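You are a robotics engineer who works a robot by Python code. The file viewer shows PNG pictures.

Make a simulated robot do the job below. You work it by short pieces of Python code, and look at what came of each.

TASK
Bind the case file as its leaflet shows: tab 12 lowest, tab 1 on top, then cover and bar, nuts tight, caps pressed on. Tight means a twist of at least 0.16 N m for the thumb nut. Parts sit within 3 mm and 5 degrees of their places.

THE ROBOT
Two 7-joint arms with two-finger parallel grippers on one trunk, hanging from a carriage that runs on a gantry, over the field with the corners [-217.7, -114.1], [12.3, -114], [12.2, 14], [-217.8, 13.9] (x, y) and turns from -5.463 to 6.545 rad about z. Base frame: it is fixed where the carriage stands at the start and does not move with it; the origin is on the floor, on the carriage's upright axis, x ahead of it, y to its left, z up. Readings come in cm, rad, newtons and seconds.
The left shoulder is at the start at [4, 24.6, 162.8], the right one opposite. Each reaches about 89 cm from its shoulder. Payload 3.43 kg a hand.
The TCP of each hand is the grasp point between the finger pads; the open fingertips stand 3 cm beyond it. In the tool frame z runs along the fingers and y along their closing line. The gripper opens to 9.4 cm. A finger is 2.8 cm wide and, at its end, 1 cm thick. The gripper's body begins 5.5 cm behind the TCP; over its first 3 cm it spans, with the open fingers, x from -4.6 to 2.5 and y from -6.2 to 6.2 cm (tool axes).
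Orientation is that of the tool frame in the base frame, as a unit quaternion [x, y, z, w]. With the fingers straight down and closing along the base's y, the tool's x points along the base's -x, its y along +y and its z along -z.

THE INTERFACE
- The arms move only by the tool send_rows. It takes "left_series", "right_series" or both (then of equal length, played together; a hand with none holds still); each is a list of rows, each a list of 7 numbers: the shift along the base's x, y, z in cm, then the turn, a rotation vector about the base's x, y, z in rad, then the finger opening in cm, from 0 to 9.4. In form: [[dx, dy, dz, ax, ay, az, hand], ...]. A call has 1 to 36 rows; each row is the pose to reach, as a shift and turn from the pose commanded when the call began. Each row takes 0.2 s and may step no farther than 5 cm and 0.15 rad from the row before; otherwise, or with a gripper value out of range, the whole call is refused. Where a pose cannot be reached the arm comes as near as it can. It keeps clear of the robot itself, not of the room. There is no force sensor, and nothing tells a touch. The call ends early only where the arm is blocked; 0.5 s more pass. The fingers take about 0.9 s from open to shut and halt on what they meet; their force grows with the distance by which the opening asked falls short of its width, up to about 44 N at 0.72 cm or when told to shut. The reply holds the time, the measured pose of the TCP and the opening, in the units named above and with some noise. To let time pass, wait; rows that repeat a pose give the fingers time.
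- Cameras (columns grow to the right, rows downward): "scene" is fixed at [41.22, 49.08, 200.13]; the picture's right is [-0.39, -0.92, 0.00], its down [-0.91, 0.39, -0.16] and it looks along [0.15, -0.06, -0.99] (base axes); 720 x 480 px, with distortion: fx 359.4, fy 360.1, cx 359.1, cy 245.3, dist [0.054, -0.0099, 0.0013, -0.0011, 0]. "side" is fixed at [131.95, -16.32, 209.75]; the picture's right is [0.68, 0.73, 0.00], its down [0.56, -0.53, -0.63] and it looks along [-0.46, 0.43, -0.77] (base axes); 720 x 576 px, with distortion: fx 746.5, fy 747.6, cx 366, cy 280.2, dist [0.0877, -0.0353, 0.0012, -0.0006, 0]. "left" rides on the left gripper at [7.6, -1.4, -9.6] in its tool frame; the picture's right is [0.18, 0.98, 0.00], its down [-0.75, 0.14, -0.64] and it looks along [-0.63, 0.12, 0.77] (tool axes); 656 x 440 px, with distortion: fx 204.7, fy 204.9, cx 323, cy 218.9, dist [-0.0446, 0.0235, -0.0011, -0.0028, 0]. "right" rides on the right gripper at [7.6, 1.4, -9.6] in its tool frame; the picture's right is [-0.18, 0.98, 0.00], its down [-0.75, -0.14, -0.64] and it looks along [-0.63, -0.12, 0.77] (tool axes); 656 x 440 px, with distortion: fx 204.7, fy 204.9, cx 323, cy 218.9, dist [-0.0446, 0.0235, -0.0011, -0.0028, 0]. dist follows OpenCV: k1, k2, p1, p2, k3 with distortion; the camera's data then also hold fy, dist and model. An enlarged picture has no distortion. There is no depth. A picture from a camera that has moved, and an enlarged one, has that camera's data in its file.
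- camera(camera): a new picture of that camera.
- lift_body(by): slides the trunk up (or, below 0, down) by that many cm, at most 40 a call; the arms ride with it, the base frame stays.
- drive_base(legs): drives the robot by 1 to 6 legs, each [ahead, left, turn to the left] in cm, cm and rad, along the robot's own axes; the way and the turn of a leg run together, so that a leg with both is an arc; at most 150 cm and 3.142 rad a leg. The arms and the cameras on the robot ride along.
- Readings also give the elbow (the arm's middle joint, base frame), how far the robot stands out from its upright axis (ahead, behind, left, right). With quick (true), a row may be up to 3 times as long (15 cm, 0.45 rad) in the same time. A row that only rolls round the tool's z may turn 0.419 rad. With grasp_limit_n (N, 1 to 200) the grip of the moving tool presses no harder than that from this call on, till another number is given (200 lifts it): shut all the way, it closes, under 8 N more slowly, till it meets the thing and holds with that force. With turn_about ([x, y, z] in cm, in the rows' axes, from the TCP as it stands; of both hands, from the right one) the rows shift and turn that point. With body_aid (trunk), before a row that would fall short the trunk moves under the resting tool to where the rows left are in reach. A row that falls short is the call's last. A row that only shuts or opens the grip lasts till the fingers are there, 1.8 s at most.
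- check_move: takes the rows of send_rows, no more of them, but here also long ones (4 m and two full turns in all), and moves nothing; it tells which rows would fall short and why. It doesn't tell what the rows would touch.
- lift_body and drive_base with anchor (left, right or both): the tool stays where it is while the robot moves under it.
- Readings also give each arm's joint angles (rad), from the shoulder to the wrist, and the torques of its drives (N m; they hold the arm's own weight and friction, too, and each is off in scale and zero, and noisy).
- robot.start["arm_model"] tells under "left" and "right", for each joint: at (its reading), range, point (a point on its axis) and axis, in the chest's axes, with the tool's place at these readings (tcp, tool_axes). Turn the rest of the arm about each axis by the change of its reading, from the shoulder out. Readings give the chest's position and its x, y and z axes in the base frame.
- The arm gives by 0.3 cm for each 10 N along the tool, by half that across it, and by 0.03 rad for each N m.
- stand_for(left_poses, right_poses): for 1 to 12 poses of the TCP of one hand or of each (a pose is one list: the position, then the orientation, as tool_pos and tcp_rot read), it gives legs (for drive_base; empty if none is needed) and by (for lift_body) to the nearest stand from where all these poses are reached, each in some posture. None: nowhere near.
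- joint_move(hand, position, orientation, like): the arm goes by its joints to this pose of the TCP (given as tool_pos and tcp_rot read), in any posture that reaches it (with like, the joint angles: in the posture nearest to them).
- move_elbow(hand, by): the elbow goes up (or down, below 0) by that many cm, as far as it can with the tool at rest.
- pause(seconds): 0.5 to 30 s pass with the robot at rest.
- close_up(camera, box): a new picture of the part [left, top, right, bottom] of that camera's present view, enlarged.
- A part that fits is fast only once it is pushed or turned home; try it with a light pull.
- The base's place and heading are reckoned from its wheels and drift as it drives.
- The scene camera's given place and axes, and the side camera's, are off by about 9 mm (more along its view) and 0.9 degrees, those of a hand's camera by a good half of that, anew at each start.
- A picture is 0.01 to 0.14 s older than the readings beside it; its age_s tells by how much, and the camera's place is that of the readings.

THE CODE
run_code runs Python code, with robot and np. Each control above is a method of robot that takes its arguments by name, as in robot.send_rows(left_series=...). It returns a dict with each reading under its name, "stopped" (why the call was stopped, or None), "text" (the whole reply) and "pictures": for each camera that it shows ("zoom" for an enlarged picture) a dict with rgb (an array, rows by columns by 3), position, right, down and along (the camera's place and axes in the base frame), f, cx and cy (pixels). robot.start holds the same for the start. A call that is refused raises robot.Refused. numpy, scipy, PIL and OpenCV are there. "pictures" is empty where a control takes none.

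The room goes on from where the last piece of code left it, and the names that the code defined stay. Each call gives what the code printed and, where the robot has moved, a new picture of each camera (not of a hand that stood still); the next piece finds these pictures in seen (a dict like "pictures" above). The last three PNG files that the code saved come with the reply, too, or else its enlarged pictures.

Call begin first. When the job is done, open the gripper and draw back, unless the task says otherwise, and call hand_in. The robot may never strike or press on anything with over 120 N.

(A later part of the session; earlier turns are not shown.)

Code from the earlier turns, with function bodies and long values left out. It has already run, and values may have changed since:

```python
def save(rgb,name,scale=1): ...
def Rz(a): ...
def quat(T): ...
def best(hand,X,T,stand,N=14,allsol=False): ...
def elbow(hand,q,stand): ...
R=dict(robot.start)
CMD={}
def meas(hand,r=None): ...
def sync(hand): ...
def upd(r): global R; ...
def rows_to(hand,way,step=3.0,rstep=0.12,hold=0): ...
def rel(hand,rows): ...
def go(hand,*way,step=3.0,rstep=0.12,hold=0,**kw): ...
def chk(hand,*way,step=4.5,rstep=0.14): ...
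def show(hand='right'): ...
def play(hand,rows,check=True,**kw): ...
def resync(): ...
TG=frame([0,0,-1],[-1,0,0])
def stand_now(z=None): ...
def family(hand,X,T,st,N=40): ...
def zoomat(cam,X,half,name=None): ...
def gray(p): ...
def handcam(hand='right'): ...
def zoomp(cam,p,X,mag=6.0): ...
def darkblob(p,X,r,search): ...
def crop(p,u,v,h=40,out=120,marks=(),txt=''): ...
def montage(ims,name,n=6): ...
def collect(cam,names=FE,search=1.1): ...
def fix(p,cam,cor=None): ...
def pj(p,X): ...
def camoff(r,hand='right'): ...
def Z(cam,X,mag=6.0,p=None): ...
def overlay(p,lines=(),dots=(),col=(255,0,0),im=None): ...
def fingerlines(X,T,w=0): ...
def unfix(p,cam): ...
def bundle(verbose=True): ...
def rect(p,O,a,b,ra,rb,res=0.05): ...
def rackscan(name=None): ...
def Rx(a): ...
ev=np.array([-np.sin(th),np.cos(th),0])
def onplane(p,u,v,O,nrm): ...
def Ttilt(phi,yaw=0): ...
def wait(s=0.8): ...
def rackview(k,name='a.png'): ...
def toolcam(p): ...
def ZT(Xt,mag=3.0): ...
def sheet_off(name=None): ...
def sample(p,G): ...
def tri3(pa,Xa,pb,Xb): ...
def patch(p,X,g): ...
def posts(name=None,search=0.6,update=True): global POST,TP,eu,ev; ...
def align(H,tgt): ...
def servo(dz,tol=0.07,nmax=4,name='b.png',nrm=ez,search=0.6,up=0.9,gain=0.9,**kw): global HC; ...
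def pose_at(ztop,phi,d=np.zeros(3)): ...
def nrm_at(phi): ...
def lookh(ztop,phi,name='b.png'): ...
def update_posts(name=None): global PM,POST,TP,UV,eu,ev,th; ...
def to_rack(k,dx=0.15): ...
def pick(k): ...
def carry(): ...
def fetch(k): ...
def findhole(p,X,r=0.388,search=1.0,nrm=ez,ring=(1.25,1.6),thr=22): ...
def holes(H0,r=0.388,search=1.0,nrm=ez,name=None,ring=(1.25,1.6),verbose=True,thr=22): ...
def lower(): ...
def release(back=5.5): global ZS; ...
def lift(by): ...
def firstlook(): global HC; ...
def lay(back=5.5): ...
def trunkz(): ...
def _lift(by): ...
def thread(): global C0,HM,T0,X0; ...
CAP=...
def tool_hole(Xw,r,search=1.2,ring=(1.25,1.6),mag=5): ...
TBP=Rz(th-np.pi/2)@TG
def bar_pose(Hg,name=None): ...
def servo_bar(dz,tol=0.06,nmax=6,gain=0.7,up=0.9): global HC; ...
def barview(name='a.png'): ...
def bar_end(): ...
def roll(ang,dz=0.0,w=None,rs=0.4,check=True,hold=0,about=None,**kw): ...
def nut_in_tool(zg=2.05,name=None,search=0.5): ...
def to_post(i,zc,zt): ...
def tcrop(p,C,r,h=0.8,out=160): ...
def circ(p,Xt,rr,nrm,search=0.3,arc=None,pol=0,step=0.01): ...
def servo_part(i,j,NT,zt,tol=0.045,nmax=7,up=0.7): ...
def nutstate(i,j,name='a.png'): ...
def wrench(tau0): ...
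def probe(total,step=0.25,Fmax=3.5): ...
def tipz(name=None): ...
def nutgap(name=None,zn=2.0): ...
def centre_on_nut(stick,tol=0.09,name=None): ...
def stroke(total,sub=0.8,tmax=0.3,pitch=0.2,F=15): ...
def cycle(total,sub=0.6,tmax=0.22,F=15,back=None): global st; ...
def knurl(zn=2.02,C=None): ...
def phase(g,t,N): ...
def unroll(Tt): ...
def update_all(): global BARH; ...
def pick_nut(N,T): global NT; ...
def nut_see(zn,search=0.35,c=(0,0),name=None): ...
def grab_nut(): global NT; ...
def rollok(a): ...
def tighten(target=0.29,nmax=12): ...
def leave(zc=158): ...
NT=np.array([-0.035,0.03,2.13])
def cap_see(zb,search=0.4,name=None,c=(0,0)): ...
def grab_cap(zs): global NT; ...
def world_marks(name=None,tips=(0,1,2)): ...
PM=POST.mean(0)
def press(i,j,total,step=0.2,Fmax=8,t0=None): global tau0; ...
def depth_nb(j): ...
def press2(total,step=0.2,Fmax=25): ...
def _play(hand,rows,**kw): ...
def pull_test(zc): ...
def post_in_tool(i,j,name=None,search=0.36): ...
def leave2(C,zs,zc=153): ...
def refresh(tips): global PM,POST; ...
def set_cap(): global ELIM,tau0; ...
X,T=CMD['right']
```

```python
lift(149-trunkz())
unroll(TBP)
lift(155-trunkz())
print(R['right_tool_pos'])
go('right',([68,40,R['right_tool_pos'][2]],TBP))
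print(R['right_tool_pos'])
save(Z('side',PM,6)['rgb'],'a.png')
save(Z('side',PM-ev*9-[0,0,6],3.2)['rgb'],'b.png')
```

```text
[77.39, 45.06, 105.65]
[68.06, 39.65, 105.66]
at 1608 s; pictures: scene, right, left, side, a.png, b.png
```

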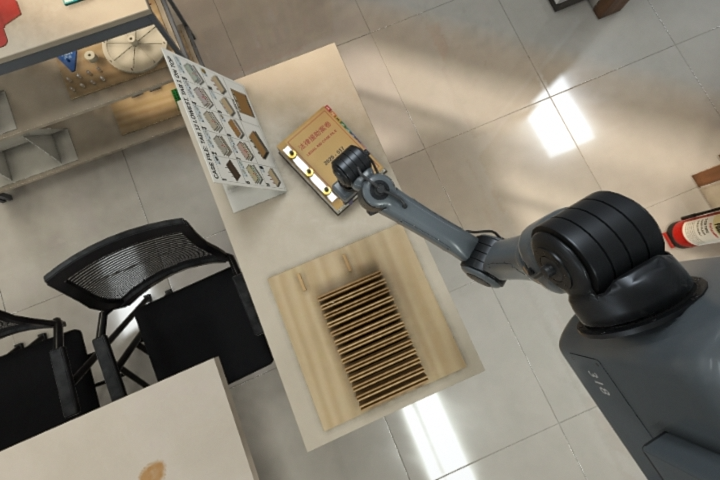

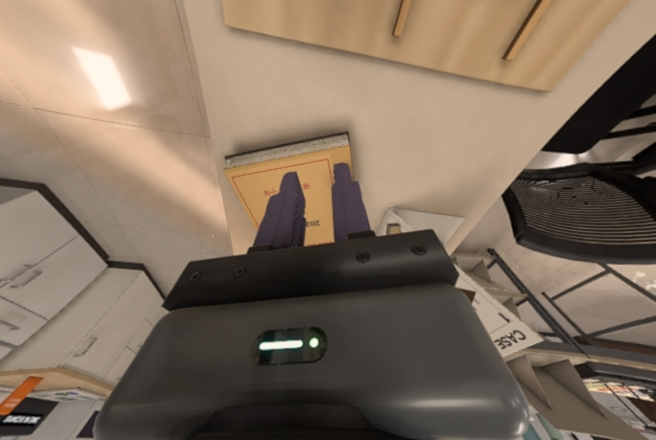

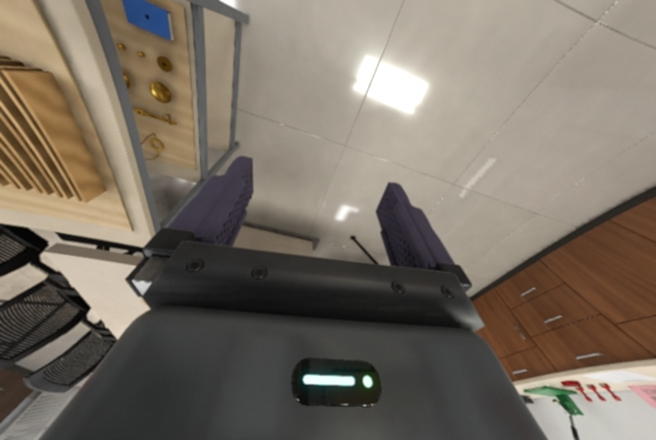

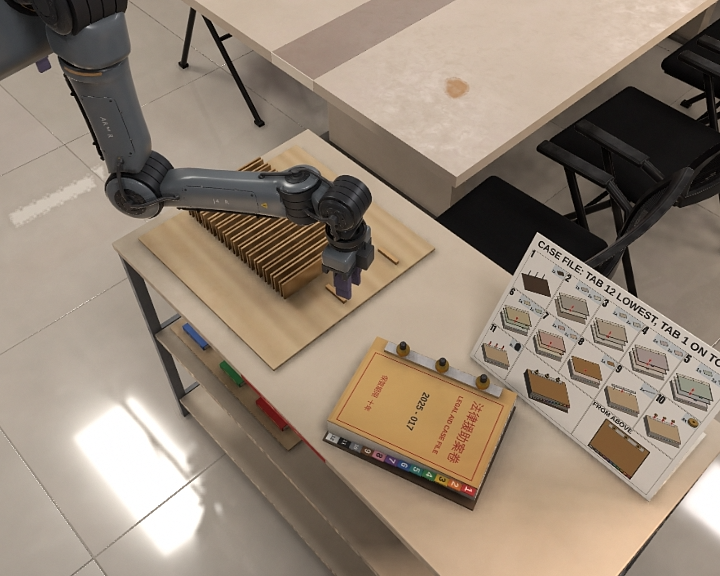

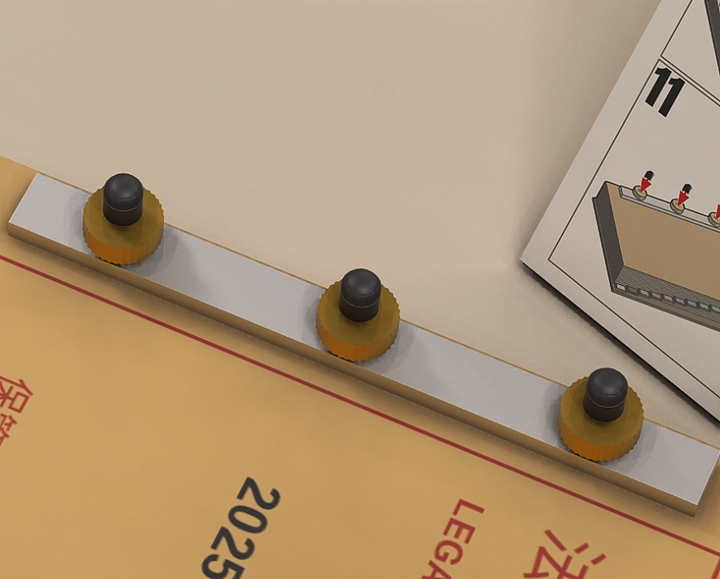

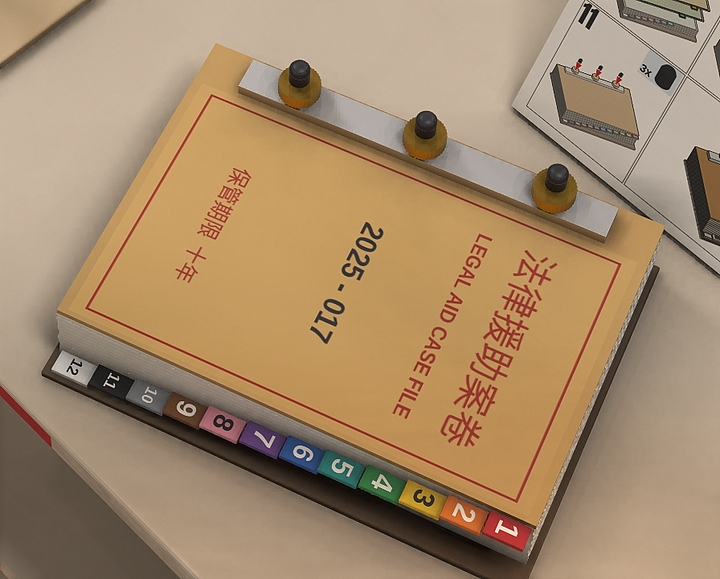

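```python
z=CMD['right'][0][2]
try:
    go('right',([58,37,z],Rz(-0.6)@TG))
except Exception as e:
    print('ERR',e)
go('right',(None,None,9.4),hold=2)
wait(2)
print(R['right_tool_pos'],R['right_width'])
p=robot.close_up(camera='side',box=[465,225,720,505]);save(p['pictures']['zoom']['rgb'],'a.png')
save(Z('scene',PM-ev*8,5)['rgb'],'b.png')
save(Z('side',PM,6)['rgb'],'c.png')
try: print(world_marks(None,()))
except Exception as e: print('wm',e)
```

```text
right hand would fall short: row 5, 6 (row 5: the arm would meet the robot's body; short by 0.9 cm and 0.052 rad; another posture of the arm reaches the last pose; with body_aid the robot looks for a place from which the rows are in reach)
ERR check failed
[68.06, 39.65, 105.64] 9.39
nut 0 [ 0.063  0.004 -1.193] [0.02, 0.02] sc 1.70 2.24
nut 1 [ 0.057 -0.014 -1.192] [0.02, 0.02] sc 1.68 2.25
nut 2 [ 0.057 -0.02  -1.203] [0.02, 0.02] sc 1.73 2.34
(array([[77.435, 45.171, 87.627],
       [85.236, 48.024, 87.628],
       [93.064, 50.885, 87.617]]), array([], dtype=float64))
at 1612 s; pictures: scene, right, side, a.png, b.png, c.png
```

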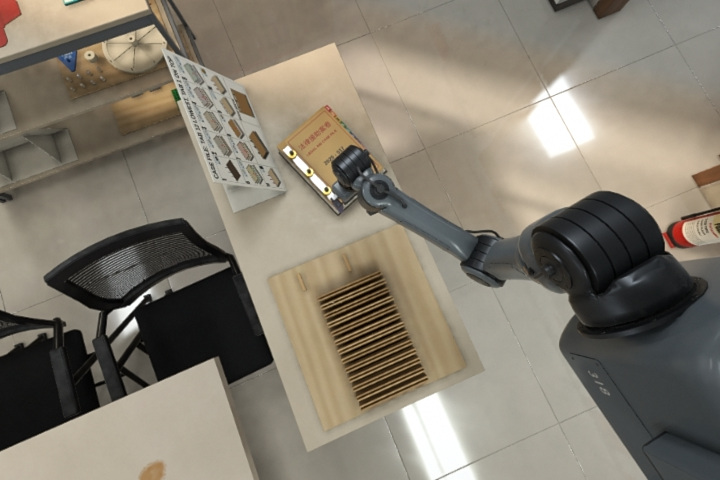

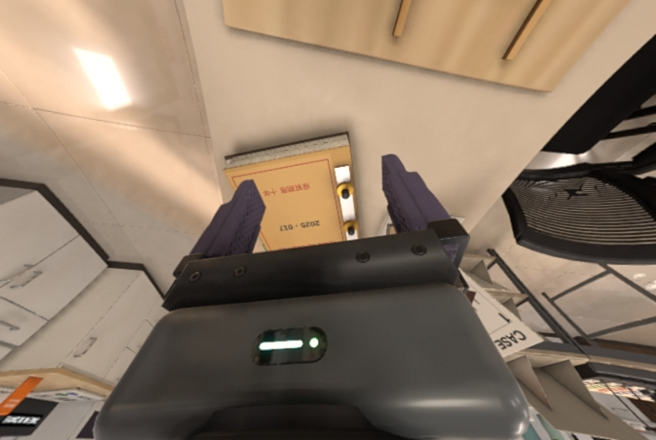

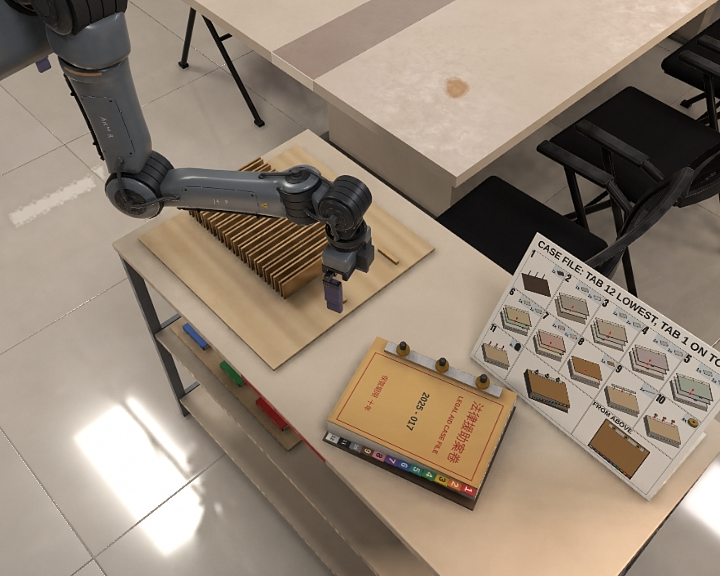

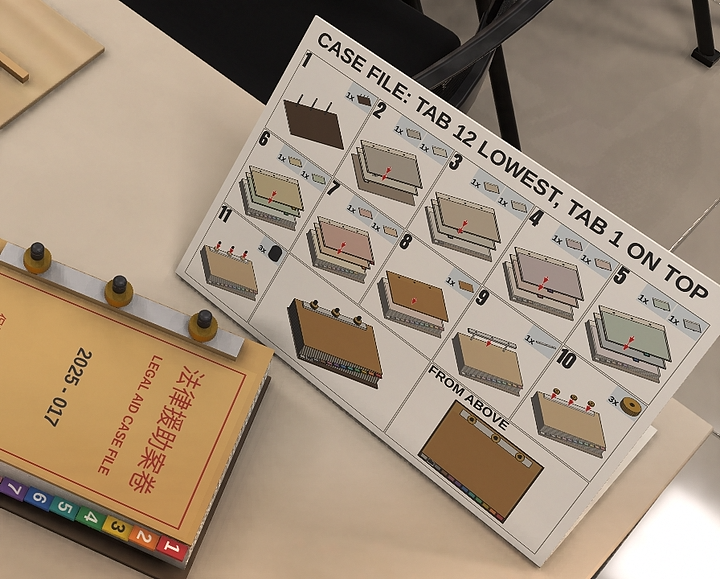

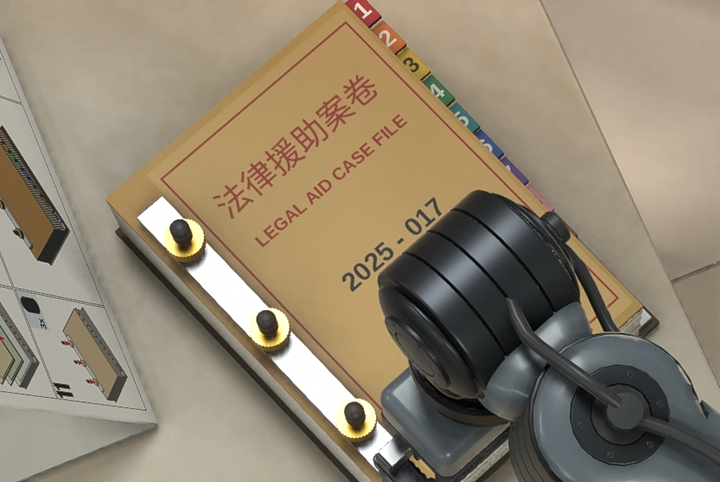

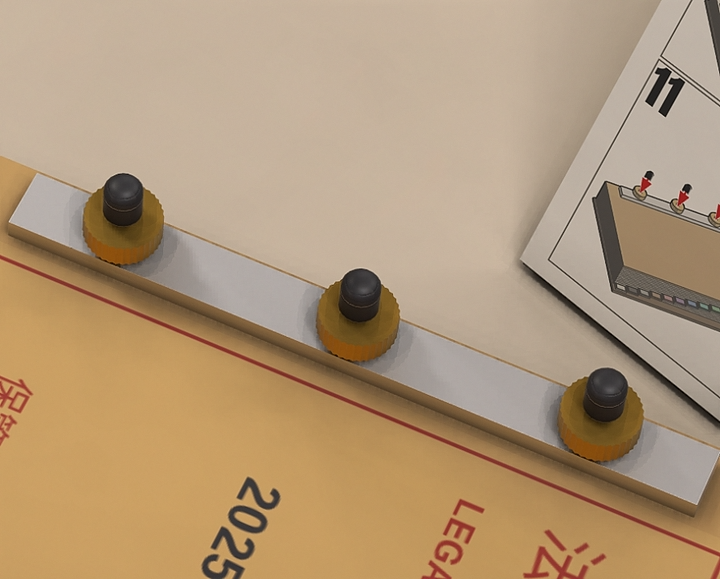

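```python
lift(162-trunkz())
wait(2)
print(R['right_tool_pos'],R['right_width'],R['left_tool_pos'],R['stopped'])
save(Z('side',PM-ev*9-[0,0,6],3.2)['rgb'],'b.png')
```

```text
[68.08, 39.63, 112.79] 9.39 [-28.48, 30.06, 116.95] None
at 1616 s; pictures: scene, right, left, side, b.png
```

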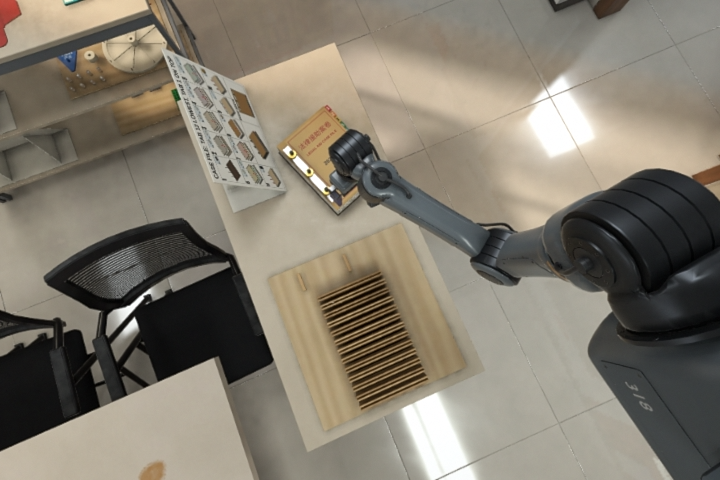

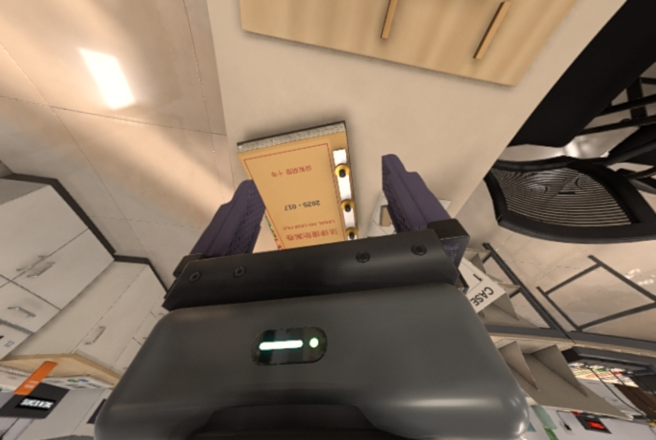

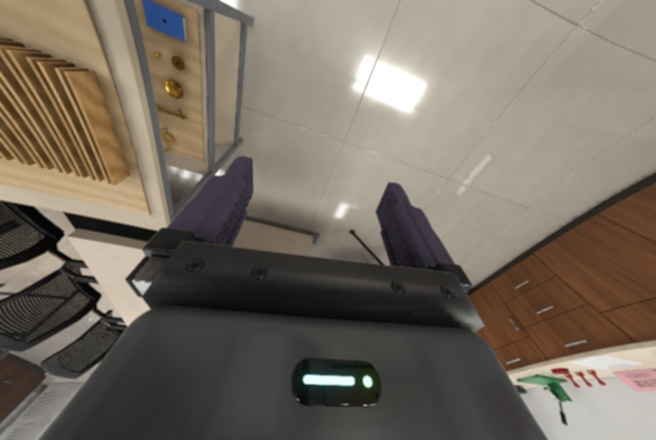

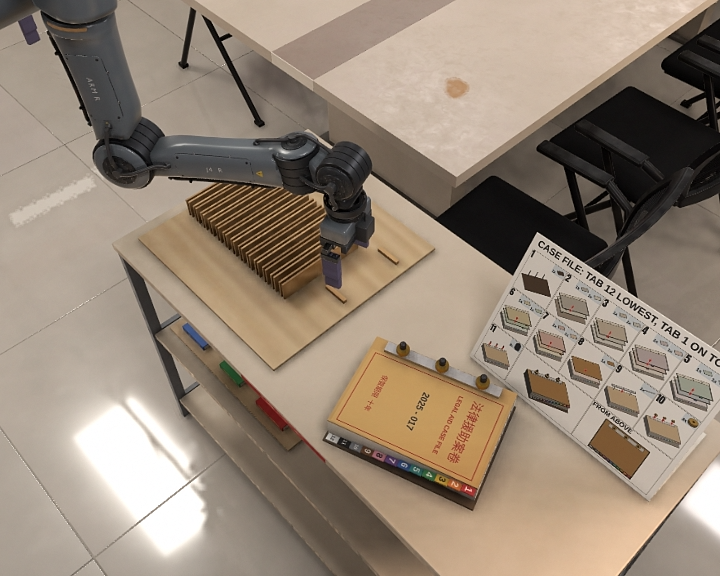

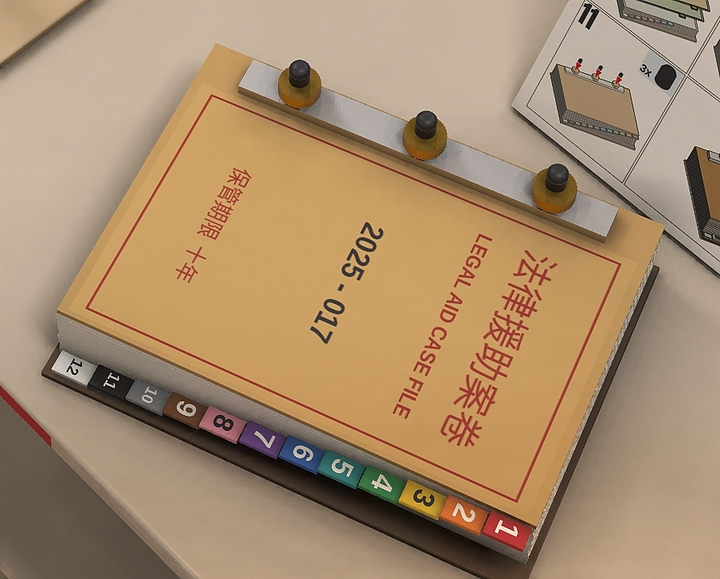

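Request:
hand_in()

```text
Handed in.
```

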